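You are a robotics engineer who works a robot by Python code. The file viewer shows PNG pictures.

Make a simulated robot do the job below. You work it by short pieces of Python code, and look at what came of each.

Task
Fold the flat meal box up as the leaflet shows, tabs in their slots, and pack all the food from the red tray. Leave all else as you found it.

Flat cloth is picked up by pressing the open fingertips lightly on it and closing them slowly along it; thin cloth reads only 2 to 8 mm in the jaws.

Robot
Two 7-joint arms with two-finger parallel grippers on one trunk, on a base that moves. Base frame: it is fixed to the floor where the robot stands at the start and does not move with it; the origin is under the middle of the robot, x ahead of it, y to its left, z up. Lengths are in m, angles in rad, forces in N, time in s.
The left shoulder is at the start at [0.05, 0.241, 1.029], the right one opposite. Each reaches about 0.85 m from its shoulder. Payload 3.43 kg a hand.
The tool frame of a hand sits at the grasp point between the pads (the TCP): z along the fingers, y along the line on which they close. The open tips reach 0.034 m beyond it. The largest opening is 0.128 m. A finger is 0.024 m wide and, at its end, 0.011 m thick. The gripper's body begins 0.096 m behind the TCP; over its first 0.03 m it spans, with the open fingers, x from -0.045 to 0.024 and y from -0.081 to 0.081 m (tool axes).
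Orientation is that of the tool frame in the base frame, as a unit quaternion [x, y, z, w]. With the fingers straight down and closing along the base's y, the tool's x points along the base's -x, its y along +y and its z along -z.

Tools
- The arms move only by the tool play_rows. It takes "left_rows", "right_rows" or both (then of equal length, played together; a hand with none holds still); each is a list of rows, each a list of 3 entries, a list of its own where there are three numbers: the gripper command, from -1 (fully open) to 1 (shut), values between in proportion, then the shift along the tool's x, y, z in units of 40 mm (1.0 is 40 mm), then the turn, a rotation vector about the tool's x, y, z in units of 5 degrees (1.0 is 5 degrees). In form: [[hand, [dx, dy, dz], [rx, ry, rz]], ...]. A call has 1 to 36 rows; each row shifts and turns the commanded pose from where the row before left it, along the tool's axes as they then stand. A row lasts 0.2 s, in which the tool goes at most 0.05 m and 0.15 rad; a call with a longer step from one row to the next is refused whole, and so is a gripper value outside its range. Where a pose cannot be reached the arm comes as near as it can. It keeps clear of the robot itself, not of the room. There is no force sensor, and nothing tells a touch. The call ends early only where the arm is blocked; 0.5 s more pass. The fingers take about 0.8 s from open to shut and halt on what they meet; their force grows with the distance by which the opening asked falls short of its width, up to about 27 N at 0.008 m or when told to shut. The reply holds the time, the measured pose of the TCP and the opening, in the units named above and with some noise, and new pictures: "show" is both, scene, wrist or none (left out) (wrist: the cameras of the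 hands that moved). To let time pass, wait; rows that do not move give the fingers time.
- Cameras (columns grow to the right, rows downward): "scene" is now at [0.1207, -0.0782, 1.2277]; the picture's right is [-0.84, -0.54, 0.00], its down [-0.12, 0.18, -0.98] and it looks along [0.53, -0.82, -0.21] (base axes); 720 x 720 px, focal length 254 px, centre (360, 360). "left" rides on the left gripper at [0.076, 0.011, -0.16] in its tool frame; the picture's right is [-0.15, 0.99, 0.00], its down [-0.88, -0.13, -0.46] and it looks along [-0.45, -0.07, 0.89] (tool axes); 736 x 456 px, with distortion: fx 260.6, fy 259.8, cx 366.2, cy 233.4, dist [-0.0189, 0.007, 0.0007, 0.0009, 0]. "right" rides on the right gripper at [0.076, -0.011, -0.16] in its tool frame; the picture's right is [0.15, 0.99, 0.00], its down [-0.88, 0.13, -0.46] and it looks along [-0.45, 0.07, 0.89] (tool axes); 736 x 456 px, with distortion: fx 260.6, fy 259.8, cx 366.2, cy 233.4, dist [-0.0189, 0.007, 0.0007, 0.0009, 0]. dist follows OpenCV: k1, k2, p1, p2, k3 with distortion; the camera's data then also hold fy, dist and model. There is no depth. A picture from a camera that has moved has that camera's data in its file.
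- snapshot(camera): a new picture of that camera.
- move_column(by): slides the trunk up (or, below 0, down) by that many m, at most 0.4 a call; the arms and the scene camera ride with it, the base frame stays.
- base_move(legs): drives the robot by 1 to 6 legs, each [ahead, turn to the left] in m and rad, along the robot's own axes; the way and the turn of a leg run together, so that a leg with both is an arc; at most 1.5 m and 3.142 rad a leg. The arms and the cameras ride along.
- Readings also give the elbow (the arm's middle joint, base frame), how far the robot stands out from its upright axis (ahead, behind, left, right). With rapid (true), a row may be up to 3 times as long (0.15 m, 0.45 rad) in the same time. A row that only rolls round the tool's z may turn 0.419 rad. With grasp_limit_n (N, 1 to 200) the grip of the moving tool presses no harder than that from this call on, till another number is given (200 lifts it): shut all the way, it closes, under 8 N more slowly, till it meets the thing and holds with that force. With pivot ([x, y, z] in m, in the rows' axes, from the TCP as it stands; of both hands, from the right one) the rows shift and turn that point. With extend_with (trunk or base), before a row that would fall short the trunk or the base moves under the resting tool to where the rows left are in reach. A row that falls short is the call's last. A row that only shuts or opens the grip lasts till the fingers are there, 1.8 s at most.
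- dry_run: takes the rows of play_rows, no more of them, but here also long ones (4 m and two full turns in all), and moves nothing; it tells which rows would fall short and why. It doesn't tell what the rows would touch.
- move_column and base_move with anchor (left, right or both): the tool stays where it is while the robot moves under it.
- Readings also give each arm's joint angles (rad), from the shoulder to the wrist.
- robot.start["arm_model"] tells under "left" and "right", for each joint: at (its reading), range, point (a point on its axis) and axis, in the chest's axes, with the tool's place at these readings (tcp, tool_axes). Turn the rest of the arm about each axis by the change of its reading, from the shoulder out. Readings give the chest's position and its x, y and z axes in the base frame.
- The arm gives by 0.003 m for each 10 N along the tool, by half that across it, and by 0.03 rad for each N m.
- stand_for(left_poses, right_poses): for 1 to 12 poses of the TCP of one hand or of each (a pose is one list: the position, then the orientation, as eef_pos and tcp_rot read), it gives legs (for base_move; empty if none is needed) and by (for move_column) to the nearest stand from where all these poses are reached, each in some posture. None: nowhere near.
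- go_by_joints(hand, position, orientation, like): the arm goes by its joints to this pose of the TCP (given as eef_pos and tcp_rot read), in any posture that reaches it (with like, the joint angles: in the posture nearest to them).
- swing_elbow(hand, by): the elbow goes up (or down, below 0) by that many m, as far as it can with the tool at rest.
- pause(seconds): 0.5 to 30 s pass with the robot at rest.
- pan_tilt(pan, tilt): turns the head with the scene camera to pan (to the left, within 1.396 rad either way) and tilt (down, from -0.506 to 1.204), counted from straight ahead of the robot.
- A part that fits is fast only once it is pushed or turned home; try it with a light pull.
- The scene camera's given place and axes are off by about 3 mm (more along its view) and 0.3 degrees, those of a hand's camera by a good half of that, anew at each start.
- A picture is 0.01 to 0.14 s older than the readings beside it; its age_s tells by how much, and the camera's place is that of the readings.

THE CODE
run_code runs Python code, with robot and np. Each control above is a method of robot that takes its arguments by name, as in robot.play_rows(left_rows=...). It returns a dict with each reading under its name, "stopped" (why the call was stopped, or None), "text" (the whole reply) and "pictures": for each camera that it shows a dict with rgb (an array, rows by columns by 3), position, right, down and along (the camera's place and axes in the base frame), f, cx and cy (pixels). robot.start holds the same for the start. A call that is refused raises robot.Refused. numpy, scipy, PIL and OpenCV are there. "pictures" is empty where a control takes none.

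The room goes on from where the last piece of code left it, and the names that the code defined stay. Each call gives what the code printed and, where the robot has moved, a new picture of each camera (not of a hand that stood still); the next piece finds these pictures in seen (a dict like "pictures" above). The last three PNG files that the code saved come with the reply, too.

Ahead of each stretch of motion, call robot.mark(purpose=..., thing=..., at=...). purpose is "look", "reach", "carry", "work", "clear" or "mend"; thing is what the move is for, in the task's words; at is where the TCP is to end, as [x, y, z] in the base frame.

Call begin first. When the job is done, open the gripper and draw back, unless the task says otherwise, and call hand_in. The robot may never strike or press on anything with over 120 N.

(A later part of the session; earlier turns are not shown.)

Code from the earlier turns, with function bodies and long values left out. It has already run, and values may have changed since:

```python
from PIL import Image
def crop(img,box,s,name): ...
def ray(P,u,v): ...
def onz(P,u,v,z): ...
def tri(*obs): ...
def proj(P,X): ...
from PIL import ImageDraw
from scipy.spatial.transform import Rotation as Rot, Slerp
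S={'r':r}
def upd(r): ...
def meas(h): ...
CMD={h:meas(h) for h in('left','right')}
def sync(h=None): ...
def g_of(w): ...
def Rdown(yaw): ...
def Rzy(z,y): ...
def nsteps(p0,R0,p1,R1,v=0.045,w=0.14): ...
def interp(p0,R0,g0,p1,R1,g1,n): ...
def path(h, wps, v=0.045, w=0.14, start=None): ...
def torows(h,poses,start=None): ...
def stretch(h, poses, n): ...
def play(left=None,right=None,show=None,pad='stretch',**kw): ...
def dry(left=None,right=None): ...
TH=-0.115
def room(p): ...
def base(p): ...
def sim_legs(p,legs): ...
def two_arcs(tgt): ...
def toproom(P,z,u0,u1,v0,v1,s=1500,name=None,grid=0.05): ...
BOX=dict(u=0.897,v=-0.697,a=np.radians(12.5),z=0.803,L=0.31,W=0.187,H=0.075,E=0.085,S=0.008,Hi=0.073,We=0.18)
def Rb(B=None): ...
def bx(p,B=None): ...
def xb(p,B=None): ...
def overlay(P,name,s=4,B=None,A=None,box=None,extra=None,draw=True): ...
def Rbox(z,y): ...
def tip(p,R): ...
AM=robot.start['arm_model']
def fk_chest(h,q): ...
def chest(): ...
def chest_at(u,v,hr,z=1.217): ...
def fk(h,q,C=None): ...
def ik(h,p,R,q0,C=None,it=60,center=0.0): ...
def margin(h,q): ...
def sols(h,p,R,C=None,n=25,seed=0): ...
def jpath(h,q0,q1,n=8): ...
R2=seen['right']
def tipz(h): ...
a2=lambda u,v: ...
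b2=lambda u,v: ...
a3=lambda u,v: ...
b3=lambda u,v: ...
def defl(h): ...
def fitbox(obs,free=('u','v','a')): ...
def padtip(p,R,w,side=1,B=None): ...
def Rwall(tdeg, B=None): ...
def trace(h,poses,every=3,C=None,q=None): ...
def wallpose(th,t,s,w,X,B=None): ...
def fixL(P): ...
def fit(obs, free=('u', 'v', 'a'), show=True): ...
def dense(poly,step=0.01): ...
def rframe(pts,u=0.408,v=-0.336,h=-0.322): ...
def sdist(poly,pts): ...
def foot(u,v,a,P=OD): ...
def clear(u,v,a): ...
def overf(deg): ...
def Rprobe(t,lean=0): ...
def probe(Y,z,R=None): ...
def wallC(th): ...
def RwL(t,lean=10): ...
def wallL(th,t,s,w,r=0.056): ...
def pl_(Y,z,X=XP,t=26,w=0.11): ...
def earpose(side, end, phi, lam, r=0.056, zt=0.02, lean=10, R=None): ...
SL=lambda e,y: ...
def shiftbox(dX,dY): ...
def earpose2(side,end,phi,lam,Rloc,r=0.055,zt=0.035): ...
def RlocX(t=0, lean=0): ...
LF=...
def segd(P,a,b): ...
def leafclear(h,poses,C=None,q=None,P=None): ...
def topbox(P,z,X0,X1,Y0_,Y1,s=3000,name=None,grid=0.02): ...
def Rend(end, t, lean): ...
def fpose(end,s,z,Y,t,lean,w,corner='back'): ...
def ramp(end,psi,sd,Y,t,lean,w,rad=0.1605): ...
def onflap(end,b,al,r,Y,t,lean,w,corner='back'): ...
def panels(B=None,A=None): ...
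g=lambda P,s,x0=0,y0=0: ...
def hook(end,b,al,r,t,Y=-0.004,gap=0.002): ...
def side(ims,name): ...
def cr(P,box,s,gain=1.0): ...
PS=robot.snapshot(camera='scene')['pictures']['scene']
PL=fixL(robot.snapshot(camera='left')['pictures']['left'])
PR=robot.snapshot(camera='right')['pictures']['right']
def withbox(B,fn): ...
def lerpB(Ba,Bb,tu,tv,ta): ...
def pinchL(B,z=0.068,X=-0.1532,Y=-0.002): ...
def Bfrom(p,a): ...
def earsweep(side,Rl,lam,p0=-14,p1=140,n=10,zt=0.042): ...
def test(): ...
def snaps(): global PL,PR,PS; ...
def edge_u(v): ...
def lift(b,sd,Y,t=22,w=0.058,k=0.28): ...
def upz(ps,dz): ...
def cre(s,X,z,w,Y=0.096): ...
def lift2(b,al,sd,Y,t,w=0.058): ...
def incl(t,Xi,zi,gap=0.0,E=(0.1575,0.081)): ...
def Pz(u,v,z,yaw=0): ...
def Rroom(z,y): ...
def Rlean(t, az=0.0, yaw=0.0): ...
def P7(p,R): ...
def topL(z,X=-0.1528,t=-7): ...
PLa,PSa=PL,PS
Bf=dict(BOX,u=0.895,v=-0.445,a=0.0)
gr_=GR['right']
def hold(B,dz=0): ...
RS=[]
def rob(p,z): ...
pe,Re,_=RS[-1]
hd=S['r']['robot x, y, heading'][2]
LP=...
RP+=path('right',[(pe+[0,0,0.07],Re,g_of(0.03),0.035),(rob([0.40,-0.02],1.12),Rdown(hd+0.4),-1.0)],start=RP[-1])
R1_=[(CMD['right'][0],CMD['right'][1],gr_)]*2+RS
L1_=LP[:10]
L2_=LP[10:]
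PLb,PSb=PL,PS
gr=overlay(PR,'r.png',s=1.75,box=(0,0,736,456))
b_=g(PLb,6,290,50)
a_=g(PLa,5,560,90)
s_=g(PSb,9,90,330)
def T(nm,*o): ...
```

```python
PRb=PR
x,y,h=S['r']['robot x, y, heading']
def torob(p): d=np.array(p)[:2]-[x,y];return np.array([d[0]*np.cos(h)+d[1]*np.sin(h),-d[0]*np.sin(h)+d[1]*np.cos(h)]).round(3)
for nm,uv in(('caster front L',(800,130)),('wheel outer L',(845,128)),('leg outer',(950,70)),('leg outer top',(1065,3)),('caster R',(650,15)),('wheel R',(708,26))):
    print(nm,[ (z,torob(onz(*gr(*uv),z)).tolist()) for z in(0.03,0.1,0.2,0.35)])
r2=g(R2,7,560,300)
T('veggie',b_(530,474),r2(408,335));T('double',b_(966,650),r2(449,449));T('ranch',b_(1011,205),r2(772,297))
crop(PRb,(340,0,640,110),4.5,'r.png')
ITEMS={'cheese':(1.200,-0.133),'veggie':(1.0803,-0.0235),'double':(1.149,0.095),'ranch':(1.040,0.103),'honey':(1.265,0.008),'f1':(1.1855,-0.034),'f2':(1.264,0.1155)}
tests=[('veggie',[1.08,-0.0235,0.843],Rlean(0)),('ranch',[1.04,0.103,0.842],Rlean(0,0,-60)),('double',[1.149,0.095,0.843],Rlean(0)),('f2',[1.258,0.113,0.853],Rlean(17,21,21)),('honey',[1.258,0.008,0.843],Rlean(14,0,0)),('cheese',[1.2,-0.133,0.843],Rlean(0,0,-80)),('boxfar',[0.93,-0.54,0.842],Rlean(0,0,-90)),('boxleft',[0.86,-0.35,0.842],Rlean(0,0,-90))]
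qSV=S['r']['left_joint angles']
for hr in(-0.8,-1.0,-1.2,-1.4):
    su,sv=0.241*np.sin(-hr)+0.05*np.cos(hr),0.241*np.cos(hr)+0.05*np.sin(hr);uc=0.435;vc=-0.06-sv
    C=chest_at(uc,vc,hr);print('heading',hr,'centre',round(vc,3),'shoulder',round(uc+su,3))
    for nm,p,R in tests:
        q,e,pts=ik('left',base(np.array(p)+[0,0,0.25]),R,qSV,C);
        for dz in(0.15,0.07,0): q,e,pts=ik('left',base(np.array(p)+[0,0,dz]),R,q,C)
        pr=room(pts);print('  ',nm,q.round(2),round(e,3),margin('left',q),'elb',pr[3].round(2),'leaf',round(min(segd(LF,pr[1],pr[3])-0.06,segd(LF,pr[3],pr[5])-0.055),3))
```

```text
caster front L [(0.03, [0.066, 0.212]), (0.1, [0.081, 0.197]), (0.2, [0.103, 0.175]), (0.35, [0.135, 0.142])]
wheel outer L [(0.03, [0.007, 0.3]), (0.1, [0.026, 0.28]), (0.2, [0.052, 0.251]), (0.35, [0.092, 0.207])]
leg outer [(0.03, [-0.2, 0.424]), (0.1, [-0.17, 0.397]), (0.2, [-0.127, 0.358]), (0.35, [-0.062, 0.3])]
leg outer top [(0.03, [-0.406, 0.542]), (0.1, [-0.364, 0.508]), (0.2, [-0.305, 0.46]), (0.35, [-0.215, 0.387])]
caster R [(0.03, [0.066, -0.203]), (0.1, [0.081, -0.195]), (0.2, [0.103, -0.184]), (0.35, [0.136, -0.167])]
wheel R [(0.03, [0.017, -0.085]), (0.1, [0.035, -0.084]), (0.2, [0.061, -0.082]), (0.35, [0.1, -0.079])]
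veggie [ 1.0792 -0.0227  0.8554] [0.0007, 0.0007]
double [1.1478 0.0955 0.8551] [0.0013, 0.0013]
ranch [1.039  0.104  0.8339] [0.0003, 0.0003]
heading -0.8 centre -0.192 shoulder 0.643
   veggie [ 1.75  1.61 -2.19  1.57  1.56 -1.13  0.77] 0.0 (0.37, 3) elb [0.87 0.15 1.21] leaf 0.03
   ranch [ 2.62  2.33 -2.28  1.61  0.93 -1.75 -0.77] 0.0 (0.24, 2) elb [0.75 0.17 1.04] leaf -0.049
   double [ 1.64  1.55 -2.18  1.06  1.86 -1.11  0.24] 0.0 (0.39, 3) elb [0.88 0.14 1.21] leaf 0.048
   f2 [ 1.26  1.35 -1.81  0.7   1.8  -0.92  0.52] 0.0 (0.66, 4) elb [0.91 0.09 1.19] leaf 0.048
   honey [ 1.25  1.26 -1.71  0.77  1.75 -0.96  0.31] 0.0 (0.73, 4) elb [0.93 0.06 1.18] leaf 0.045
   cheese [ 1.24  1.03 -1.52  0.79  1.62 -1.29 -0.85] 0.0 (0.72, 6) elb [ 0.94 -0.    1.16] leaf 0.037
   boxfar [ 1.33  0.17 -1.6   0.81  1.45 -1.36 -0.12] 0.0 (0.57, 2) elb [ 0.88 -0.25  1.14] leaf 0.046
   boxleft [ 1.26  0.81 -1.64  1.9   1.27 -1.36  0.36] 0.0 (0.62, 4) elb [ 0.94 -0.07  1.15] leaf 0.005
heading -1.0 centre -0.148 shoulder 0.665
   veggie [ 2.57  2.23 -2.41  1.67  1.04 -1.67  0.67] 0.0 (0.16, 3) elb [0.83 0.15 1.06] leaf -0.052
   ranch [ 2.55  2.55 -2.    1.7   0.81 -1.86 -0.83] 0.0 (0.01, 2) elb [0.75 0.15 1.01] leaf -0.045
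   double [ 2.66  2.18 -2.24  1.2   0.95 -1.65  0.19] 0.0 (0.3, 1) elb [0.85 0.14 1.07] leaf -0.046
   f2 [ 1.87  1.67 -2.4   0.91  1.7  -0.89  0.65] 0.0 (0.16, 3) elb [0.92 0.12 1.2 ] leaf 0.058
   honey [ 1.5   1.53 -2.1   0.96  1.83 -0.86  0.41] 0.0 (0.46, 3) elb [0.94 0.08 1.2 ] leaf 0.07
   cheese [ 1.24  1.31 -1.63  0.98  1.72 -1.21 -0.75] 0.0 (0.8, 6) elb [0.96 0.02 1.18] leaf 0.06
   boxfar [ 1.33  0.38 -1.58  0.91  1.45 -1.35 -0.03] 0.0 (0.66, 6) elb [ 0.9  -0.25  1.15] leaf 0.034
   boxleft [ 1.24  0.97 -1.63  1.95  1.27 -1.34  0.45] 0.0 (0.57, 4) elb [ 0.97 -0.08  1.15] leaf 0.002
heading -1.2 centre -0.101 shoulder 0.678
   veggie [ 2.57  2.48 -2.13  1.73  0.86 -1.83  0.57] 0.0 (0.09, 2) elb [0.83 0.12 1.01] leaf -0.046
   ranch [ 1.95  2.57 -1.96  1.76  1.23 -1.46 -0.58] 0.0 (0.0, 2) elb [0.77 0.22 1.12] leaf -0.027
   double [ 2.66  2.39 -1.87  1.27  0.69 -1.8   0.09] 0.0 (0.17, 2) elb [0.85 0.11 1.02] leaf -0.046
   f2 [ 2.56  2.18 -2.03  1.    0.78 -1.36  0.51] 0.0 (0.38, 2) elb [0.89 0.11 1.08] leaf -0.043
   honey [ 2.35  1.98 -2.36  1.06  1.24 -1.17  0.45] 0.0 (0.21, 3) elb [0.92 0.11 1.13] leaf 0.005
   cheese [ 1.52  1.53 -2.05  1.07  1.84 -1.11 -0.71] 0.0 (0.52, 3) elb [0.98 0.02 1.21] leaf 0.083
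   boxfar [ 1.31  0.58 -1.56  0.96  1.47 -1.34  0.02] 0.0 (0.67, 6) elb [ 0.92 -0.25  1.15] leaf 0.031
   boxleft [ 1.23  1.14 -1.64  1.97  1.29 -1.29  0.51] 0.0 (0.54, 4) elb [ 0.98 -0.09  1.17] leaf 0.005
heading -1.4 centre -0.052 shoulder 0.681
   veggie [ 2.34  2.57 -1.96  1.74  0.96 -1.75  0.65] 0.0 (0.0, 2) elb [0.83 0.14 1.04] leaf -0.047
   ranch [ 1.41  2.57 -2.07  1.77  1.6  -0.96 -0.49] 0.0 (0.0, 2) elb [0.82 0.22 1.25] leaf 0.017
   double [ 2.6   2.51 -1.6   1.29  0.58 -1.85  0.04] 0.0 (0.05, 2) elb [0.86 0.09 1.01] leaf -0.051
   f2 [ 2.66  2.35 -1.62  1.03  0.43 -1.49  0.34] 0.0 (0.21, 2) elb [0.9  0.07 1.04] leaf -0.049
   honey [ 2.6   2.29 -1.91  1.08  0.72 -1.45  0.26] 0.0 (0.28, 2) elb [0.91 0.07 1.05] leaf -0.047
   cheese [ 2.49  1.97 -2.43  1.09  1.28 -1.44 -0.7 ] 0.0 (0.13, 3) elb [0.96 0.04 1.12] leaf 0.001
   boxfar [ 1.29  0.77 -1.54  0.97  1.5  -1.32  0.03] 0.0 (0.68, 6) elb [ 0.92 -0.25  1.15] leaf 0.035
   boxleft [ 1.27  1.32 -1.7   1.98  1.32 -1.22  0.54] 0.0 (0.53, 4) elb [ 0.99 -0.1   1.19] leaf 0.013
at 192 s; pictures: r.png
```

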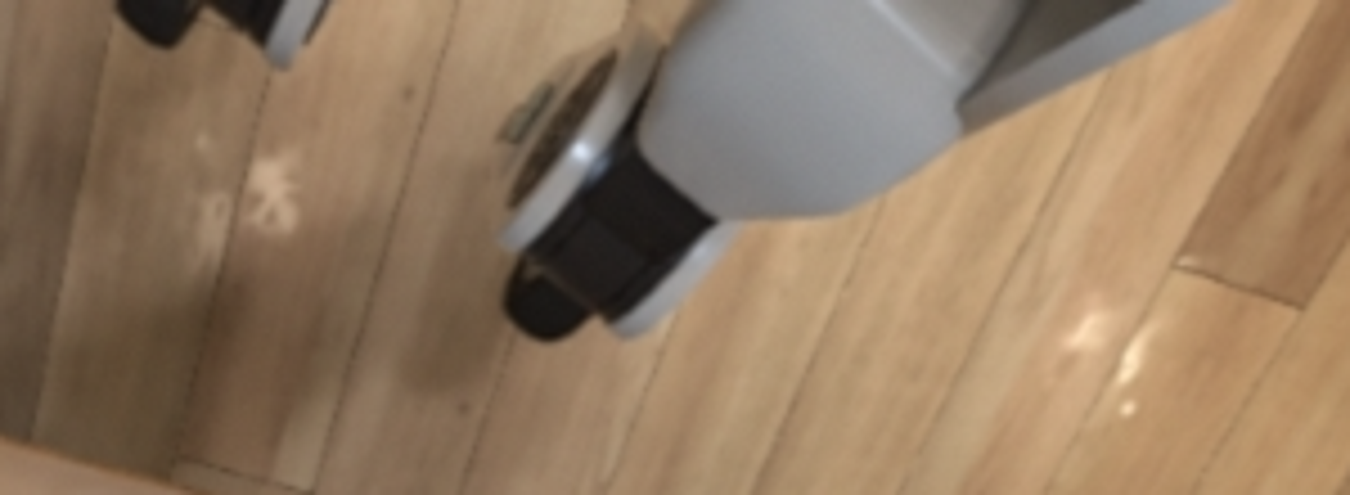

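```python
def armclear(pts,P=None):
    P=LF if P is None else P
    pr=room(pts);return min(segd(P,pr[1],pr[3])-0.06,segd(P,pr[3],pr[5])-0.055)
def nullscan(h,p,R,q0,C,n=45,st=0.08):
    q,e,pts=ik(h,p,R,q0,C)
    if e>1e-3: return []
    out=[(q,pts)];rg=np.array(AM[h]['range'])
    for sg in(1,-1):
        qq=q.copy();prev=None
        for k in range(n):
            pp,RR,pt,ax=fk(h,qq,C);J=np.vstack([np.cross(ax,pp-pt).T,0.3*ax.T]);nv=np.linalg.svd(J)[2][-1]
            if prev is None: nv=nv*sg*np.sign(nv[2])
            elif nv@prev<0: nv=-nv
            prev=nv;q2=qq+st*nv
            if (q2<rg[:,0]+0.1).any() or (q2>rg[:,1]-0.1).any(): break
            qq,e,pt=ik(h,p,R,q2,C,it=5)
            if e<1e-3: out.append((qq,pt))
    return out
def best(h,p,R,C):
    b=None
    for q0 in([1.4,0.8,-1.7,1.3,1.5,-1.3,0],[1.6,1.5,-2.2,1.3,1.6,-1.1,0]):
        for q,pts in nullscan(h,p,R,q0,C):
            m=margin(h,q)[0]
            if m>=0.25:
                c_=armclear(pts)
                if b is None or c_>b[0]: b=(c_,q,pts)
        if b: break
    return b
def leanfor(p,sh,D=0.575):
    d=np.array(p[:2])-sh[:2];az=np.degrees(np.arctan2(d[1],d[0]))
    for t in range(0,45,2):
        w=np.array(p)-0.236*np.r_[np.sin(np.radians(t))*d/np.linalg.norm(d),-np.cos(np.radians(t))]
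        if np.linalg.norm(w-sh)<D: return t,az
    return 45,az
pts_={'veggie':[1.08,-0.023,0.843],'ranch':[1.04,0.103,0.842],'double':[1.148,0.095,0.843],'f2':[1.258,0.113,0.853],'honey':[1.258,0.008,0.843],'cheese':[1.2,-0.133,0.843],'boxfar':[0.93,-0.54,0.842],'boxleft':[0.93,-0.35,0.842]}
import time;t0=time.time()
for h,hr,uc in(('left',-0.5,0.45),('left',-0.8,0.44),('left',-1.1,0.44),('right',0.5,0.45),('right',0.8,0.44),('right',1.1,0.44)):
    sg=1 if h=='left' else -1
    su,sv=-sg*0.241*np.sin(hr)+0.05*np.cos(hr),sg*0.241*np.cos(hr)+0.05*np.sin(hr);vc=-0.08-sv
    C=chest_at(uc,vc,hr);sh=np.array([uc+su,-0.08,1.217]);print(h,hr,'centre',round(vc,3),'shoulder',sh.round(3))
    for nm,p in pts_.items():
        t,az=leanfor(p,sh);b=best(h,base(p),Rlean(t,az,az),C)
        print('  ',nm,t,None if b is None else (round(b[0],3),b[1].round(1).tolist(),room(b[2][3]).round(2).tolist()))
print(time.time()-t0)
```

```text
left -0.5 centre -0.268 shoulder [ 0.609 -0.08   1.217]
   veggie 0 (np.float64(0.034), [1.8, 1.2, -2.3, 1.4, 1.8, -1.0, 0.7], [0.86, 0.11, 1.23])
   ranch 0 (np.float64(0.002), [1.8, 1.5, -2.3, 1.4, 1.7, -1.1, 0.8], [0.78, 0.18, 1.21])
   double 2 (np.float64(0.044), [1.6, 1.1, -2.3, 0.8, 2.1, -1.1, 0.4], [0.87, 0.09, 1.21])
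   f2 34 (np.float64(0.026), [1.5, 1.1, -2.3, 0.9, 1.6, -0.5, 0.8], [0.87, 0.09, 1.2])
   honey 26 (np.float64(0.04), [1.5, 1.0, -2.3, 0.8, 1.8, -0.6, 0.6], [0.89, 0.04, 1.2])
   cheese 10 (np.float64(0.06), [1.6, 0.7, -2.3, 0.9, 2.0, -0.9, 0.4], [0.91, -0.02, 1.21])
   boxfar 2 (np.float64(0.122), [1.6, -0.1, -2.3, 0.9, 2.1, -1.0, 0.4], [0.85, -0.28, 1.21])
   boxleft 0 (np.float64(0.034), [1.8, 0.5, -2.3, 1.7, 1.7, -0.9, 0.9], [0.92, -0.11, 1.26])
left -0.8 centre -0.212 shoulder [ 0.648 -0.08   1.217]
   veggie 0 (np.float64(0.071), [-0.7, 2.2, -0.5, 1.6, 2.6, -0.5, 0.4], [0.92, 0.01, 1.33])
   ranch 0 (np.float64(0.037), [-0.2, 2.0, -1.0, 1.6, 2.6, -0.5, 0.4], [0.88, 0.09, 1.33])
   double 0 (np.float64(0.087), [-0.8, 1.9, -0.3, 1.1, 2.6, -0.8, 0.3], [0.91, 0.07, 1.27])
   f2 22 (np.float64(0.055), [1.6, 1.4, -2.3, 0.9, 1.8, -0.7, 0.5], [0.9, 0.09, 1.21])
   honey 16 (np.float64(0.067), [1.6, 1.3, -2.3, 0.9, 1.9, -0.8, 0.5], [0.93, 0.05, 1.21])
   cheese 0 (np.float64(0.079), [1.6, 1.0, -2.3, 0.9, 2.1, -1.1, 0.4], [0.95, -0.02, 1.21])
   boxfar 0 (np.float64(0.119), [1.6, 0.1, -2.3, 1.0, 2.1, -1.0, 0.4], [0.88, -0.28, 1.22])
   boxleft 0 (np.float64(0.029), [1.8, 0.8, -2.3, 1.8, 1.6, -1.0, 1.0], [0.96, -0.1, 1.25])
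left -1.1 centre -0.145 shoulder [ 0.677 -0.08   1.217]
   veggie 0 (np.float64(0.077), [-0.3, 2.1, -1.0, 1.7, 2.6, -0.4, 0.4], [0.95, 0.01, 1.35])
   ranch 0 (np.float64(0.04), [0.3, 2.1, -1.7, 1.7, 2.6, -0.4, 0.4], [0.9, 0.09, 1.35])
   double 0 (np.float64(0.102), [0.3, 1.9, -1.5, 1.2, 2.6, -0.7, 0.3], [0.94, 0.08, 1.29])
   f2 14 (np.float64(0.105), [0.0, 1.7, -1.2, 0.9, 2.6, -0.7, 0.3], [0.96, 0.06, 1.25])
   honey 8 (np.float64(0.111), [-0.8, 1.8, -0.3, 0.9, 2.6, -0.8, 0.2], [0.97, 0.01, 1.24])
   cheese 0 (np.float64(0.088), [1.7, 1.5, -2.3, 1.1, 1.9, -1.1, 0.5], [0.97, 0.01, 1.21])
   boxfar 0 (np.float64(0.112), [1.7, 0.5, -2.3, 1.1, 2.0, -1.0, 0.5], [0.92, -0.28, 1.23])
   boxleft 0 (np.float64(0.025), [1.8, 1.1, -2.3, 1.9, 1.5, -1.0, 1.1], [0.99, -0.1, 1.23])
right 0.5 centre 0.108 shoulder [ 0.609 -0.08   1.217]
   veggie 0 (np.float64(0.046), [1.7, 1.0, -2.3, 1.4, 1.8, -1.0, 0.7], [0.89, -0.2, 1.23])
   ranch 0 (np.float64(0.033), [1.7, 0.7, -2.3, 1.4, 1.8, -1.0, 0.7], [0.92, -0.11, 1.25])
   double 2 (np.float64(0.059), [1.6, 0.5, -2.3, 0.8, 2.1, -1.1, 0.4], [0.92, -0.07, 1.21])
   f2 34 (np.float64(0.042), [1.6, 0.5, -2.3, 0.9, 1.6, -0.5, 0.8], [0.92, -0.08, 1.2])
   honey 26 (np.float64(0.047), [1.5, 0.7, -2.3, 0.8, 1.8, -0.6, 0.6], [0.92, -0.12, 1.2])
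   cheese 10 (np.float64(0.056), [1.6, 0.9, -2.3, 0.9, 2.0, -0.9, 0.4], [0.9, -0.19, 1.21])
   boxfar 2 (np.float64(0.223), [1.9, 1.9, -2.3, 0.9, 1.8, -1.2, 0.5], [0.69, -0.38, 1.18])
   boxleft 0 (np.float64(0.076), [1.3, 1.9, -1.9, 1.7, 1.6, -1.0, 0.9], [0.68, -0.38, 1.24])
right 0.8 centre 0.052 shoulder [ 0.648 -0.08   1.217]
   veggie 0 (np.float64(0.048), [1.8, 1.4, -2.3, 1.6, 1.6, -1.1, 0.9], [0.92, -0.23, 1.22])
   ranch 0 (np.float64(0.039), [1.8, 1.0, -2.3, 1.6, 1.7, -1.0, 0.9], [0.95, -0.14, 1.24])
   double 0 (np.float64(0.08), [1.6, 0.9, -2.3, 1.1, 2.0, -1.1, 0.5], [0.96, -0.09, 1.22])
   f2 22 (np.float64(0.076), [1.6, 0.8, -2.3, 0.9, 1.9, -0.7, 0.5], [0.96, -0.07, 1.21])
   honey 16 (np.float64(0.075), [1.6, 1.0, -2.3, 0.9, 1.9, -0.8, 0.5], [0.96, -0.12, 1.21])
   cheese 0 (np.float64(0.072), [1.6, 1.2, -2.3, 0.9, 2.1, -1.1, 0.4], [0.94, -0.2, 1.21])
   boxfar 0 (np.float64(0.227), [1.6, 2.3, -2.1, 1.0, 1.8, -1.2, 0.5], [0.7, -0.39, 1.19])
   boxleft 0 (np.float64(0.076), [1.3, 2.3, -2.0, 1.8, 1.6, -0.9, 1.0], [0.69, -0.39, 1.26])
right 1.1 centre -0.015 shoulder [ 0.677 -0.08   1.217]
   veggie 0 (np.float64(0.079), [-0.6, 2.2, -0.6, 1.7, 2.5, -0.4, 0.5], [0.96, -0.1, 1.34])
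   ranch 0 (np.float64(0.042), [1.8, 1.4, -2.3, 1.7, 1.5, -1.1, 0.9], [0.98, -0.16, 1.22])
   double 0 (np.float64(0.094), [1.7, 1.3, -2.3, 1.2, 1.8, -1.1, 0.6], [0.99, -0.11, 1.22])
   f2 14 (np.float64(0.087), [1.6, 1.1, -2.3, 0.9, 1.9, -0.9, 0.5], [0.99, -0.07, 1.21])
   honey 8 (np.float64(0.085), [1.6, 1.3, -2.3, 0.9, 2.0, -1.0, 0.4], [0.99, -0.12, 1.21])
   cheese 0 (np.float64(0.123), [-0.6, 1.9, -0.6, 1.1, 2.6, -0.8, 0.3], [0.97, -0.17, 1.27])
   boxfar 0 None
   boxleft 0 None
9.720024585723877
at 192 s; pictures: none, as the robot has not moved
```

```python
from scipy.optimize import minimize
SH={'cheese':('c',0.0435,0.052),'veggie':('c',0.0435,0.052),'double':('c',0.0435,0.052),'ranch':('c',0.023,0.031),'honey':('c',0.023,0.031),'f1':('b',0.0375,0.0245,0.065),'f2':('b',0.0375,0.0245,0.065)}
def sd_item(nm,pose,P):
    # pose: X,Y,angle of long axis ; P nx3
    s=SH[nm];d=P[:,:2]-pose[:2]
    if s[0]=='c': hd_=np.linalg.norm(d,axis=1)-s[1];H_=s[2]
    else:
        c,sn=np.cos(pose[2]),np.sin(pose[2]);q=np.abs(np.stack([d@[c,sn],d@[-sn,c]],1))-[s[1],s[2]];hd_=np.linalg.norm(np.maximum(q,0),axis=1)+np.minimum(q.max(1),0);H_=s[3]
    return np.maximum(hd_,P[:,2]-H_)
def sd_wall(P): return np.where(P[:,2]>0.085,1,np.minimum(0.148-np.abs(P[:,0]),0.0935+0.04*P[:,2]-np.abs(P[:,1])))
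def outline(nm,pose):
    s=SH[nm]
    if s[0]=='c': a=np.linspace(0,2*np.pi,32,endpoint=False);q=s[1]*np.stack([np.cos(a),np.sin(a)],1)
    else:
        t=np.linspace(-1,1,7);q=np.vstack([np.stack([t*s[1],0*t+k*s[2]],1) for k in(-1,1)]+[np.stack([0*t+k*s[1],t*s[2]],1) for k in(-1,1)]);c,sn=np.cos(pose[2]),np.sin(pose[2]);q=q@np.array([[c,sn],[-sn,c]])
    return np.c_[q+pose[:2],np.zeros(len(q))+0.005]
def fingers(pose,cl,hw,lean,op=0.005):
    # cl: closing angle in box; lean: top displaced toward the left normal of closing dir
    y=np.array([np.cos(cl),np.sin(cl),0]);n=np.array([-np.sin(cl),np.cos(cl),0]);t=np.radians(lean);up=n*np.sin(t)+np.array([0,0,np.cos(t)]);x=np.cross(y,up)
    o=np.r_[pose[:2],0.010]-n*np.tan(t)*0.01;P=[]
    for L_,th in((0,0.011),(0.02,0.011),(0.028,0.017),(0.05,0.017),(0.072,0.018)):
        for s in(-1,1):
            for a in(-0.012,0,0.012):
                for b in(0,th): P.append(o+up*L_+x*a+y*s*(hw+op+b))
    return np.array(P)
def evalL(order,grip,x,det=False):
    cs=[];pl=[]
    for i,nm in enumerate(order):
        X,Y,cl=x[3*i:3*i+3];across,lean=grip[nm];s=SH[nm]
        pose=np.array([X,Y,cl+(np.pi/2 if across else 0)]);hw=s[2] if (s[0]=='b' and across) else s[1]
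        O=outline(nm,pose);F_=fingers(pose,cl,hw,lean)
        ci=[sd_wall(O).min()]+[sd_item(k,p,O).min() for k,p in pl];cf=[sd_wall(F_).min()]+[sd_item(k,p,F_).min() for k,p in pl]
        cs+=ci+[c+0.002 for c in cf];pl.append((nm,pose))
        if det: print(nm,np.round([X,Y],4),round(np.degrees(cl)),'item',round(min(ci),4),'fingers',round(min(cf),4))
    return np.array(cs)
def drawL(order,grip,x,name):
    im=Image.new('RGB',(1000,660),'white');d=ImageDraw.Draw(im);f=lambda p:(500+p[0]*3000,330-p[1]*3000)
    d.rectangle([f((-0.148,0.0935)),f((0.148,-0.0935))],outline='black')
    for i,nm in enumerate(order):
        X,Y,cl=x[3*i:3*i+3];across,lean=grip[nm];s=SH[nm];pose=np.array([X,Y,cl+(np.pi/2 if across else 0)]);hw=s[2] if (s[0]=='b' and across) else s[1]
        for p in outline(nm,pose): u,v=f(p);d.ellipse([u-3,v-3,u+3,v+3],fill='blue')
        for p in fingers(pose,cl,hw,lean): u,v=f(p);d.ellipse([u-1,v-1,u+1,v+1],fill='red')
        d.text(f((X,Y)),'%d %s'%(i+1,nm),fill='black')
    im.save(name)
def optL(order,grip,x0,fix=0.3):
    x0=np.array(x0,float);sc=np.tile([0.01,0.01,0.2],len(order))
    def f(z):
        x=x0+z*sc;c=evalL(order,grip,x);return np.log(np.exp(-c/0.0012).sum())*1.2+fix*np.sum((z[2::3]*0.2)**2)
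    z=minimize(f,np.zeros(len(x0)),method='BFGS',options={'maxiter':60}).x;return x0+z*sc
D_=np.radians
order=['veggie','double','cheese','f1','honey','f2','ranch']
grip={'veggie':(0,0),'double':(0,0),'cheese':(0,0),'f1':(1,0),'f2':(0,-20),'honey':(0,-15),'ranch':(0,0)}
x0=[0.094,0.036,D_(45),0.0,0.02,D_(90),-0.094,0.036,D_(135),0.1,-0.05,D_(0),0.04,-0.055,D_(45),-0.03,-0.055,0,-0.11,-0.05,D_(90)]
t0=time.time();xa=optL(order,grip,x0);evalL(order,grip,xa,True);drawL(order,grip,xa,'a.png');print(time.time()-t0)
order2=['veggie','double','cheese','f1','honey','ranch','f2']
x0=[0.094,0.036,D_(45),0.0,-0.025,D_(90),-0.094,0.036,D_(135),0.1,-0.05,D_(0),0.02,0.06,D_(90),-0.03,0.06,D_(90),-0.09,-0.05,0]
xb2=optL(order2,grip,x0);evalL(order2,grip,xb2,True);drawL(order2,grip,xb2,'b.png')
```

```text
veggie [0.0937 0.036 ] 45 item 0.0108 fingers -0.001
double [0.   0.02] 90 item 0.0081 fingers 0.0095
cheese [-0.0937  0.0365] 135 item 0.0082 fingers -0.001
f1 [ 0.0999 -0.05  ] 0 item 0.005 fingers 0.0006
honey [ 0.041  -0.0452] 42 item 0.0105 fingers -0.0098
f2 [-0.031  -0.0549] 0 item 0.0071 fingers -0.0035
ranch [-0.11   -0.0504] 90 item 0.015 fingers -0.0014
19.28228783607483
veggie [0.1022 0.0309] 59 item 0.0023 fingers 0.0016
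double [ 0.0048 -0.0294] 90 item 0.0208 fingers 0.0002
cheese [-0.0997  0.0151] 120 item 0.0048 fingers 0.0049
f1 [ 0.0972 -0.0531] 0 item 0.0031 fingers 0.0033
honey [0.0361 0.0487] 95 item 0.0021 fingers -0.0004
ranch [-0.0349  0.0464] 80 item 0.0055 fingers 0.0022
f2 [-0.0876 -0.0643] 0 item 0.0049 fingers -0.0001
at 192 s; pictures: a.png, b.png
```

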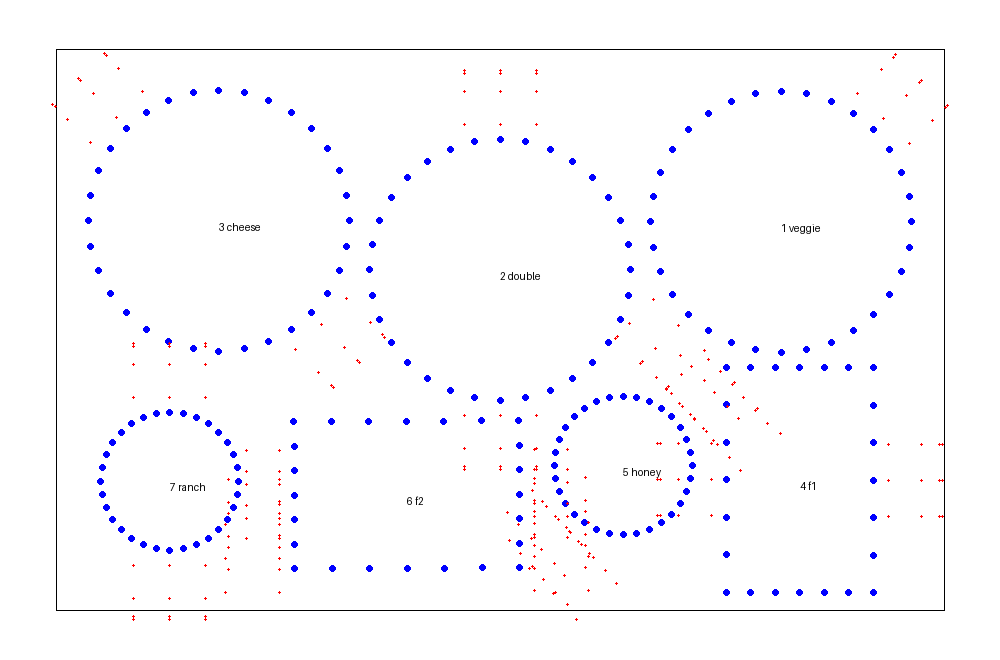

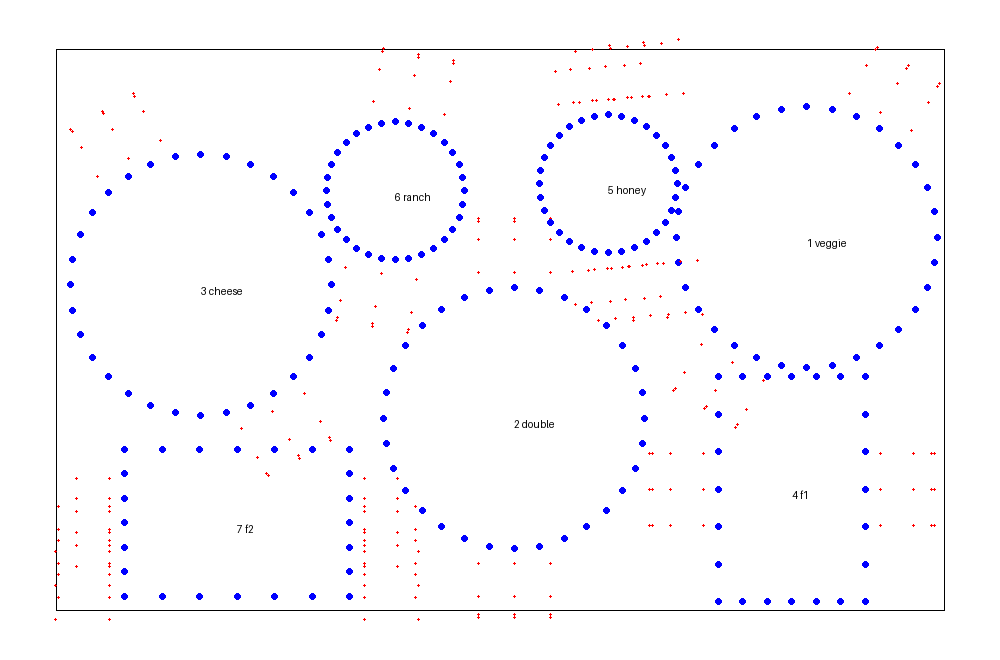

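```python
def rectpts(c,ang,hx,hy):
    e=np.stack([np.cos(ang),np.sin(ang)],-1);n=np.stack([-np.sin(ang),np.cos(ang)],-1)
    return np.stack([c+a*hx*e+b*hy*n for a,b in((1,1),(1,-1),(-1,1),(-1,-1),(0,1),(0,-1),(1,0),(-1,0))],1)
def sdrect(P,c,ang,hx,hy):
    d=P-c[:,None];cs,sn=np.cos(ang)[:,None],np.sin(ang)[:,None]
    qx=np.abs(d[...,0]*cs+d[...,1]*sn)-hx;qy=np.abs(-d[...,0]*sn+d[...,1]*cs)-hy
    return (np.hypot(np.maximum(qx,0),np.maximum(qy,0))+np.minimum(np.maximum(qx,qy),0)).min(1)
def dist(A_,B_):
    if A_[0]=='c' and B_[0]=='c': return np.linalg.norm(A_[1]-B_[1],axis=1)-A_[2]-B_[2]
    if A_[0]=='c': A_,B_=B_,A_
    if B_[0]=='c': return sdrect(B_[1][:,None],*A_[1:])-B_[2]
    return np.minimum(sdrect(rectpts(*A_[1:]),*B_[1:]),sdrect(rectpts(*B_[1:]),*A_[1:]))
def wall(A_,ex=0.0):
    if A_[0]=='c': return np.minimum(0.148-np.abs(A_[1][:,0]),0.0935+ex-np.abs(A_[1][:,1]))-A_[2]
    P=rectpts(*A_[1:]);return np.minimum(0.148-np.abs(P[...,0]),0.0935+ex-np.abs(P[...,1])).min(1)
def score(order,grip,X,det=False):
    pl=[];cs=[]
    for i,nm in enumerate(order):
        c=X[:,3*i:3*i+2];cl=X[:,3*i+2];ac,lean=grip[nm];s=SH[nm]
        it=('c',c,s[1]) if s[0]=='c' else ('b',c,cl+(np.pi/2 if ac else 0),s[1],s[2]);hw=s[2] if(s[0]=='b' and ac) else s[1]
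        e=np.stack([np.cos(cl),np.sin(cl)],-1);n=np.stack([-np.sin(cl),np.cos(cl)],-1);tl=np.tan(np.radians(lean))
        def fg(th,z0,z1): return [('b',c+k*(hw+0.001+th/2)*e+n*tl*((z0+z1)/2-0.02),cl,th/2,0.012+abs(tl)*(z1-z0)/2) for k in(1,-1)]
        ci=[wall(it)];cf=[wall(f,0.003) for f in fg(0.019,0.03,0.08)]+[wall(f) for f in fg(0.011,0.01,0.03)]
        for k,o in pl:
            ci.append(dist(it,o));cf+=[dist(f,o) for f in(fg(0.017,0.012,0.062) if SH[k][0]=='b' else fg(0.012,0.012,0.034))]
        pl.append((nm,it));cs+=ci+cf
        if det: print('  ',nm,c[0].round(4),round(float(np.degrees(cl[0]))),'item',round(float(np.min(ci)),4),'fingers',round(float(np.min(cf)),4))
    cs=np.array(cs);m=cs.min(0);return m-0.001*np.log(np.exp(-(cs-m)/0.001).sum(0))
def search(order,grip,seed,N=120,G=220,x0=None):
    rs=np.random.RandomState(seed);lo=[];hi=[]
    for nm in order:
        a=(-90,10) if grip[nm][1]<0 else (-30,210);lo+=[-0.125,-0.07,np.radians(a[0])];hi+=[0.125,0.07,np.radians(a[1])]
    lo,hi=np.array(lo),np.array(hi);m=rs.uniform(lo,hi) if x0 is None else np.array(x0,float);sc=np.tile([0.02,0.02,0.5],len(order))*(1 if x0 is None else 0.3);n=len(m);Cv=np.eye(n);sg=1;mu=N//4;w=np.log(mu+.5)-np.log(np.arange(1,mu+1));w/=w.sum();bst=(-1,None)
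    for gi in range(G):
        L_=np.linalg.cholesky(Cv+1e-12*np.eye(n));Z_=rs.randn(N,n)@L_.T;X=np.clip(m+Z_*sc,lo,hi);f=score(order,grip,X);i=np.argsort(-f)[:mu]
        if f[i[0]]>bst[0]: bst=(f[i[0]],X[i[0]].copy())
        Y=(X[i]-m)/sc;Cv=0.8*Cv+0.2*(Y.T*w)@Y;m=m+sc*(w@Y)
    return bst
t0=time.time();res=[]
grip={'veggie':(0,0),'double':(0,0),'cheese':(0,0),'f1':(1,0),'f2':(0,-20),'honey':(0,-15),'ranch':(0,0)}
orders=[['honey','f2','f1','ranch','veggie','double','cheese'],['cheese','veggie','double','honey','f2','f1','ranch'],['honey','f2','cheese','veggie','double','f1','ranch'],['honey','f2','f1','cheese','veggie','double','ranch']]
k=0
while time.time()-t0<50:
    o=orders[k%4];gp=dict(grip)
    if o.index('cheese')<o.index('f1') and (k//4)%2: gp['f1']=(0,0)
    f,x=search(o,gp,k,N=80,G=130);res.append((f,o,gp,x));k+=1
res.sort(key=lambda r_:-r_[0]);print(k,[round(r_[0],4) for r_ in res])
for j in range(3):
    f,o,gp,x=res[j];print(round(f,4),gp['f1']);score(o,gp,x[None],True);drawL(o,gp,x,'abc'[j]+'.png')
```

```text
19 [np.float64(0.0039), np.float64(0.0031), np.float64(0.003), np.float64(0.0029), np.float64(0.0028), np.float64(0.0026), np.float64(0.0025), np.float64(0.0024), np.float64(0.0024), np.float64(0.0022), np.float64(0.0021), np.float64(0.0015), np.float64(0.0014), np.float64(0.0013), np.float64(0.0012), np.float64(-0.0005), np.float64(-0.0006), np.float64(-0.0006), np.float64(-0.0006)]
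0.0039 (1, 0)
   cheese [-0.0322 -0.0426] -27 item 0.0074 fingers 0.0139
   veggie [-0.0985  0.0239] 89 item 0.006 fingers 0.009
   double [0.0431 0.0414] 8 item 0.0086 fingers 0.0244
   honey [-0.0295  0.0464] -90 item 0.0061 fingers 0.0071
   f2 [0.1173 0.0324] -90 item 0.0062 fingers 0.0066
   f1 [ 0.0962 -0.0493] 0 item 0.0067 fingers 0.0073
   ranch [ 0.0414 -0.0459] 90 item 0.0072 fingers 0.0075
0.0031 (0, 0)
   honey [0.0675 0.0275] -57 item 0.043 fingers 0.0279
   f2 [-0.0851 -0.057 ] 0 item 0.0118 fingers 0.0053
   cheese [-0.004  -0.0099] 129 item 0.0056 fingers 0.0296
   veggie [-0.0964  0.0313] 124 item 0.0081 fingers 0.0059
   double [ 0.0817 -0.0441] 210 item 0.0053 fingers 0.0053
   f1 [0.     0.0638] 0 item 0.0052 fingers 0.0066
   ranch [0.1176 0.0451] 91 item 0.007 fingers 0.0082
0.003 (1, 0)
   honey [-0.1142 -0.0181] -90 item 0.0108 fingers 0.0057
   f2 [0.0112 0.062 ] 0 item 0.0069 fingers 0.0157
   f1 [ 0.039  -0.0142] 207 item 0.0073 fingers 0.0299
   cheese [-0.0767  0.0442] 149 item 0.0058 fingers 0.0084
   veggie [-0.0476 -0.0448] 27 item 0.0052 fingers 0.0052
   double [0.0991 0.0294] 120 item 0.0052 fingers 0.0061
   ranch [ 0.0951 -0.0626] 13 item 0.0079 fingers 0.0083
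at 192 s; pictures: a.png, b.png, c.png
```

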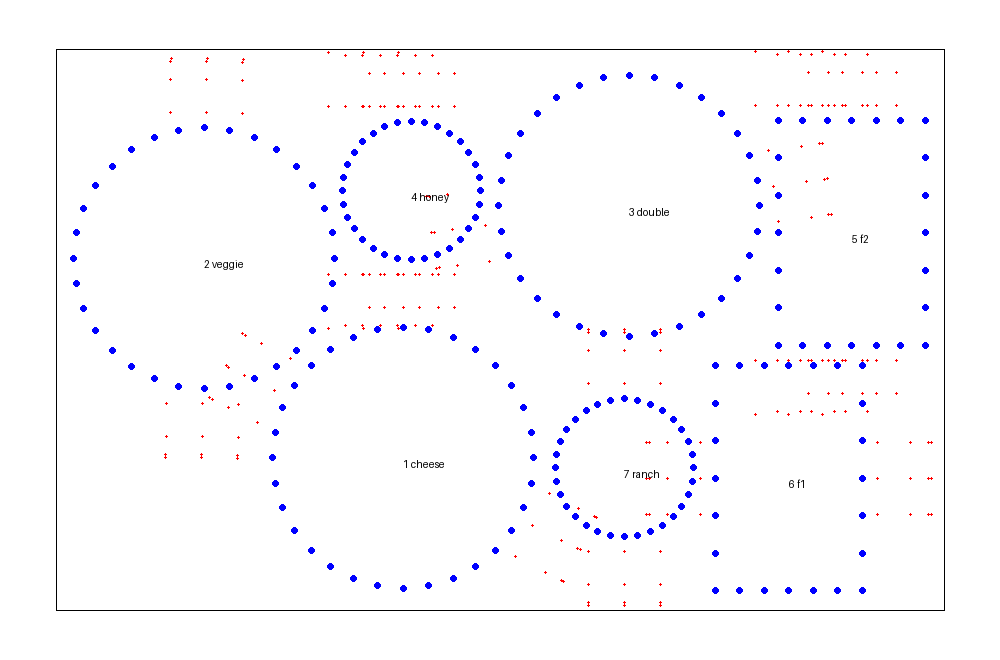

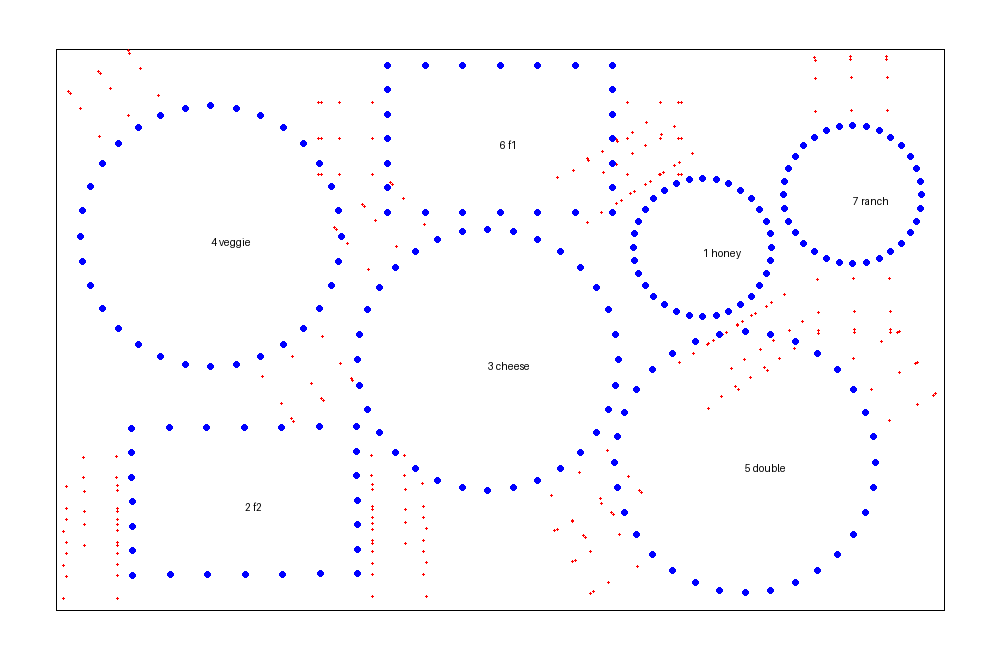

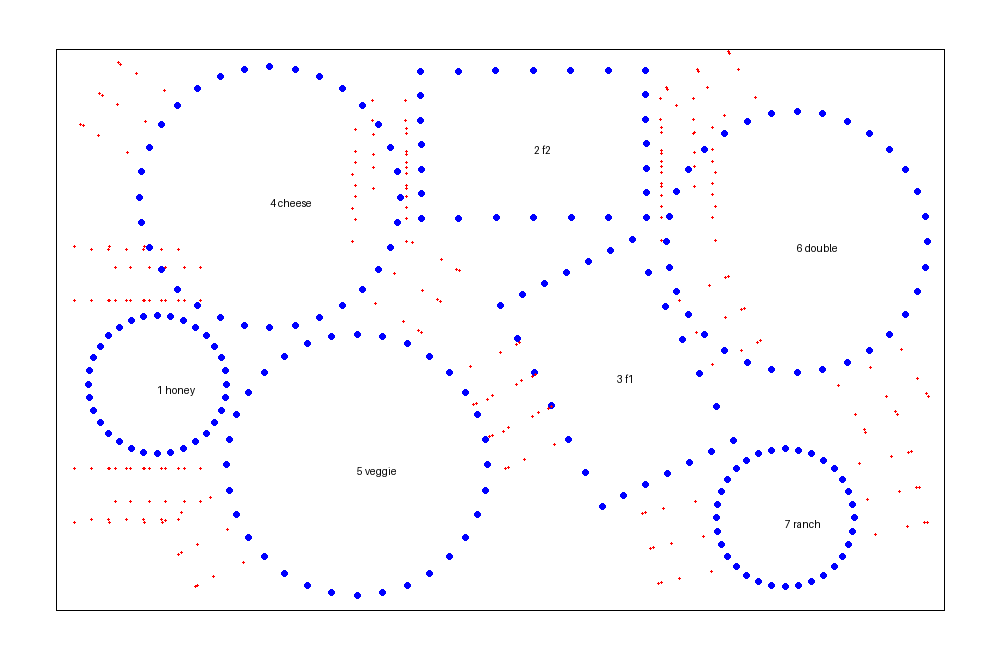

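```python
LAY={'cheese':(-0.0322,-0.0426,-27),'veggie':(-0.0985,0.0239,-91),'double':(0.0431,0.0414,8),'honey':(-0.0295,0.0464,-90),'f2':(0.1173,0.0324,-90),'f1':(0.0962,-0.0493,0),'ranch':(0.0414,-0.0459,-90)}
ITEMS.update(veggie=(1.0795,-0.023),double=(1.148,0.0955),ranch=(1.039,0.104))
def gpose(uv,zc,t,yaw,dz=0,back=0):
    # zc: height of the point 0.015 above the tips, lean t about the closing axis, fingers pointing away from the camera side
    R=Rlean(t,yaw,yaw);return base([uv[0],uv[1],zc+dz])-R.apply([0,0,0.019+back]),R
def cycle(nm,t,yawp,start,zc=0.826):
    X,Y,yq=LAY[nm];uv=room(bx([X,Y,0]))[:2]
    p0,R0_=gpose(ITEMS[nm],zc,t,yawp);p1,R1_=gpose(uv,zc-0.003,t,yq);Zc=np.array([0,0,0.095])
    def via(pa,Ra,pb,Rb_): 
        ra=room(pa);m=base([max(1.085,0.5*ra[0]+0.52),-0.24,0.95]);return m,Rot.from_rotvec((Rb_*Ra.inv()).as_rotvec()*0.55)*Ra
    W_=[]
    if room(start[0])[1]<-0.3: m,Rm=via(p0,R0_,start[0],start[1]);W_.append((m,Rm,-1))
    W_+=[(p0+Zc,R0_,-1),(p0,R0_,-1),(p0+Zc,R0_,-1)];m,Rm=via(p0,R0_,p1,R1_);W_+=[(m,Rm,-1),(p1+Zc,R1_,-1),(p1,R1_,-1),(p1+Zc,R1_,-1)]
    return path('left',W_,start=start)
def simrun(h,C,q,seq,start,pre=None):
    for nm,t,yp in seq:
        Pp=cycle(nm,t,yp,start);start=Pp[-1];mc=[];
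        for p,R,_ in Pp:
            q,e,pts=ik(h,p,R,q,C);pr=room(pts);T_=lambda x:room(p+R.apply(x))
            mc.append((armclear(pts),min(segd(LF,T_([-0.01,-0.05,-0.12]),T_([-0.01,0.05,-0.12]))-0.042,segd(LF,T_([0.04,0,-0.17]),T_([0.08,0,-0.165]))-0.03),margin(h,q)[0],-e,room(p)[1],*q))
        mc=np.array(mc);i=mc[:,0].argmin();print('  ',nm,'arm',mc[i,0].round(3),'at v',mc[i,4].round(2),mc[i,5:].round(1),'hand',mc[:,1].min().round(3),'margin',mc[:,2].min(),'err',mc[:,3].min().round(4),len(Pp))
for h,hr,uc,vs in(('left',-0.8,0.44,-0.08),('left',-0.8,0.44,-0.04),('right',0.8,0.44,-0.08),('right',0.7,0.445,-0.1)):
    sg=1 if h=='left' else -1
    su,sv=-sg*0.241*np.sin(hr)+0.05*np.cos(hr),sg*0.241*np.cos(hr)+0.05*np.sin(hr);vc=vs-sv;C=chest_at(uc,vc,hr);sh=np.array([uc+su,vs,1.217])
    seq=[('cheese',0,90),('veggie',0,0),('double',0,60),('honey',leanfor(pts_['honey'],sh)[0],0),('f2',leanfor(pts_['f2'],sh)[0],21),('f1',0,94.6),('ranch',0,-50)]
    p,R=gpose(ITEMS['cheese'],0.826,0,90,0.1);b=best(h,p,R,C);print(h,hr,vs,[s[1] for s in seq],b[1].round(2))
    simrun(h,C,b[1],seq,(p,R,-1))
```

```text
left -0.8 -0.08 [0, 0, 0, 16, 22, 0, 0] [ 1.91  1.12 -2.32  0.99  1.94 -1.3   2.13]
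   cheese arm 0.081 at v -0.13 [ 1.6  1.  -2.3  0.9  2.1 -1.1  2.1] hand 0.038 margin 0.25 err -0.0 30
   veggie arm 0.022 at v -0.02 [ 2.   1.7 -2.4  1.6  1.5 -1.2  0.7] hand 0.016 margin 0.17 err -0.0001 37
   double arm 0.04 at v 0.1 [ 2.5  1.8 -2.4  1.1  1.4 -1.5  1.3] hand 0.015 margin 0.07 err -0.0002 47
   honey arm 0.032 at v -0.41 [ 1.9  0.7 -2.5  1.7  1.6 -0.5  0.2] hand 0.016 margin 0.07 err -0.0001 40
   f2 arm 0.059 at v 0.11 [ 1.7  1.4 -2.5  0.9  1.9 -0.7  0.6] hand 0.008 margin 0.04 err -0.0002 46
   f1 arm 0.04 at v -0.03 [ 0.9  1.4 -1.3  1.1  1.6 -1.2 -3. ] hand 0.057 margin 0.0 err -0.4542 51
   ranch arm -0.006 at v -0.49 [ 1.2  0.4 -1.5  1.5  1.2 -1.5  0.3] hand 0.019 margin 0.0 err -0.9244 45
left -0.8 -0.04 [0, 0, 0, 14, 18, 0, 0] [ 1.88  1.02 -2.31  0.95  1.99 -1.29  2.18]
   cheese arm 0.081 at v -0.13 [ 1.6  0.9 -2.3  0.8  2.1 -1.1  2.1] hand 0.038 margin 0.25 err -0.0 30
   veggie arm 0.031 at v -0.35 [ 1.8  0.6 -2.3  1.7  1.7 -0.9  0.2] hand 0.016 margin 0.2 err -0.0001 37
   double arm 0.05 at v 0.1 [ 1.9  1.6 -2.4  1.1  1.8 -1.1  1.4] hand 0.015 margin 0.14 err -0.0001 47
   honey arm 0.032 at v -0.41 [ 1.8  0.6 -2.4  1.6  1.7 -0.6  0.1] hand 0.019 margin 0.17 err -0.0001 41
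   f2 arm 0.065 at v 0.11 [ 1.6  1.3 -2.4  0.8  2.  -0.8  0.6] hand 0.014 margin 0.14 err -0.0002 46
   f1 arm 0.043 at v -0.03 [ 1.1  1.3 -1.4  1.1  1.6 -1.2 -3. ] hand 0.057 margin 0.0 err -0.48 51
   ranch arm 0.001 at v -0.49 [ 1.2  0.3 -1.4  1.3  1.2 -1.5  0.2] hand 0.019 margin 0.0 err -0.939 45
right 0.8 -0.08 [0, 0, 0, 16, 22, 0, 0] [ 1.97  1.34 -2.27  0.99  1.82 -1.36 -1.18]
   cheese arm 0.065 at v -0.26 [ 2.4  2.  -2.1  1.5  1.2 -1.8 -0. ] hand 0.038 margin 0.0 err -0.0002 30
   veggie arm 0.016 at v -0.02 [ 0.6  1.4 -0.8  1.6  1.4 -1.3  1. ] hand 0.016 margin 0.05 err -0.0001 37
   double arm -0.022 at v 0.1 [ 0.9  0.9 -0.9  1.1  1.1 -1.5 -0.2] hand 0.015 margin 0.18 err -0.0001 47
   honey arm -0.036 at v 0.01 [ 0.8  0.9 -0.5  0.8  0.8 -1.3  0.5] hand 0.016 margin 0.07 err -0.0002 40
   f2 arm -0.045 at v 0.11 [ 0.8  0.7 -0.5  0.8  0.7 -1.2  0.3] hand 0.008 margin 0.08 err -0.0002 46
   f1 arm -0.037 at v -0.22 [ 0.4  0.9  0.5  1.2  0.3 -2.   3. ] hand 0.057 margin 0.0 err -0.5245 51
   ranch arm 0.006 at v 0.1 [ 1.6 -0.4  2.1  1.6  1.6  1.1  3. ] hand 0.019 margin 0.0 err -0.5518 45
right 0.7 -0.1 [0, 0, 0, 20, 26, 0, 0] [ 1.89  1.16 -2.28  0.93  1.93 -1.32 -1.19]
   cheese arm 0.07 at v -0.13 [ 1.6  1.1 -2.3  0.8  2.1 -1.1 -1.3] hand 0.038 margin 0.0 err -0.0002 30
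   veggie arm 0.03 at v -0.02 [ 1.3  1.3 -1.6  1.5  1.5 -1.2  1. ] hand 0.016 margin 0.09 err -0.0001 37
   double arm 0.033 at v 0.1 [ 1.3  0.8 -1.6  0.9  1.5 -1.3 -0.2] hand 0.015 margin 0.28 err -0.0 47
   honey arm 0.03 at v 0.01 [ 1.3  0.9 -1.6  0.9  1.3 -1.   0.8] hand 0.006 margin 0.31 err -0.0 40
   f2 arm 0.023 at v 0.11 [ 1.3  0.8 -1.6  0.8  1.3 -0.8  0.5] hand -0.001 margin 0.24 err -0.0001 46
   f1 arm 0.049 at v -0.27 [ 2.9  2.1 -2.4  1.5  1.  -2.  -0.4] hand 0.057 margin 0.0 err -0.719 51
   ranch arm 0.041 at v 0.1 [ 1.9  0.7 -2.5  1.5  1.9 -0.9  2.1] hand 0.019 margin 0.0 err -0.0844 45
at 192 s; pictures: none, as the robot has not moved
```

```python
legs=[[0.0,-1.35],[-0.2,0.0],[0.04,0.892]]
e=sim_legs(S['r']['robot x, y, heading'],np.array(legs));print(room([e[0],e[1],0]),e[2]-TH)
pc=gpose(ITEMS['cheese'],0.826,0,90)[0]
robot.mark(purpose='reach',thing='food on the red tray',at=list(map(float,pc)))
r=upd(robot.base_move(legs=legs));sync();print(r['text'])
x,y,h=r['robot x, y, heading'];print(room([x,y,0]),h-TH,room(meas('left')[0]))
snaps();crop(PL,(0,0,736,456),1.9,'l.png')
```

```text
[ 0.4414 -0.1735  0.    ] -0.7800000000000001
t: 199.1
left_eef_pos: [1.0991, -0.2934, 1.1283]
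left_tcp_rot: [0.257, 0.957, -0.035, 0.126]
left_width: 0.1279
left_joint angles: [1.861, 1.206, -1.51, 1.503, 1.501, -1.693, 0.602]
left_elbow: [0.9159, -0.0103, 1.2559]
right_eef_pos: [0.6622, -0.5411, 1.1196]
right_tcp_rot: [0.225, 0.974, 0.001, 0.001]
right_width: 0.1282
right_joint angles: [1.796, 0.272, -1.398, 1.665, 1.813, -1.777, 1.042]
right_elbow: [0.4076, -0.6896, 1.2894]
trunk travel left (down, up): [-0.389, 0.012]
robot x, y, heading: [0.4081, -0.23, -0.848]
stands out: [0.549, 0.28, 0.58, 0.363]
chest position: [0.4084, -0.2275, 1.217]
chest axes: [[0.6617, -0.7498, 0.0], [0.7498, 0.6617, 0.0], [0.0, -0.0001, 1.0]]
head pan, tilt: [-0.002, 0.799]
[ 0.4318 -0.1817  0.    ] -0.733 [ 1.1255 -0.1653  1.1283]
at 199 s; pictures: scene, right, left, l.png
```

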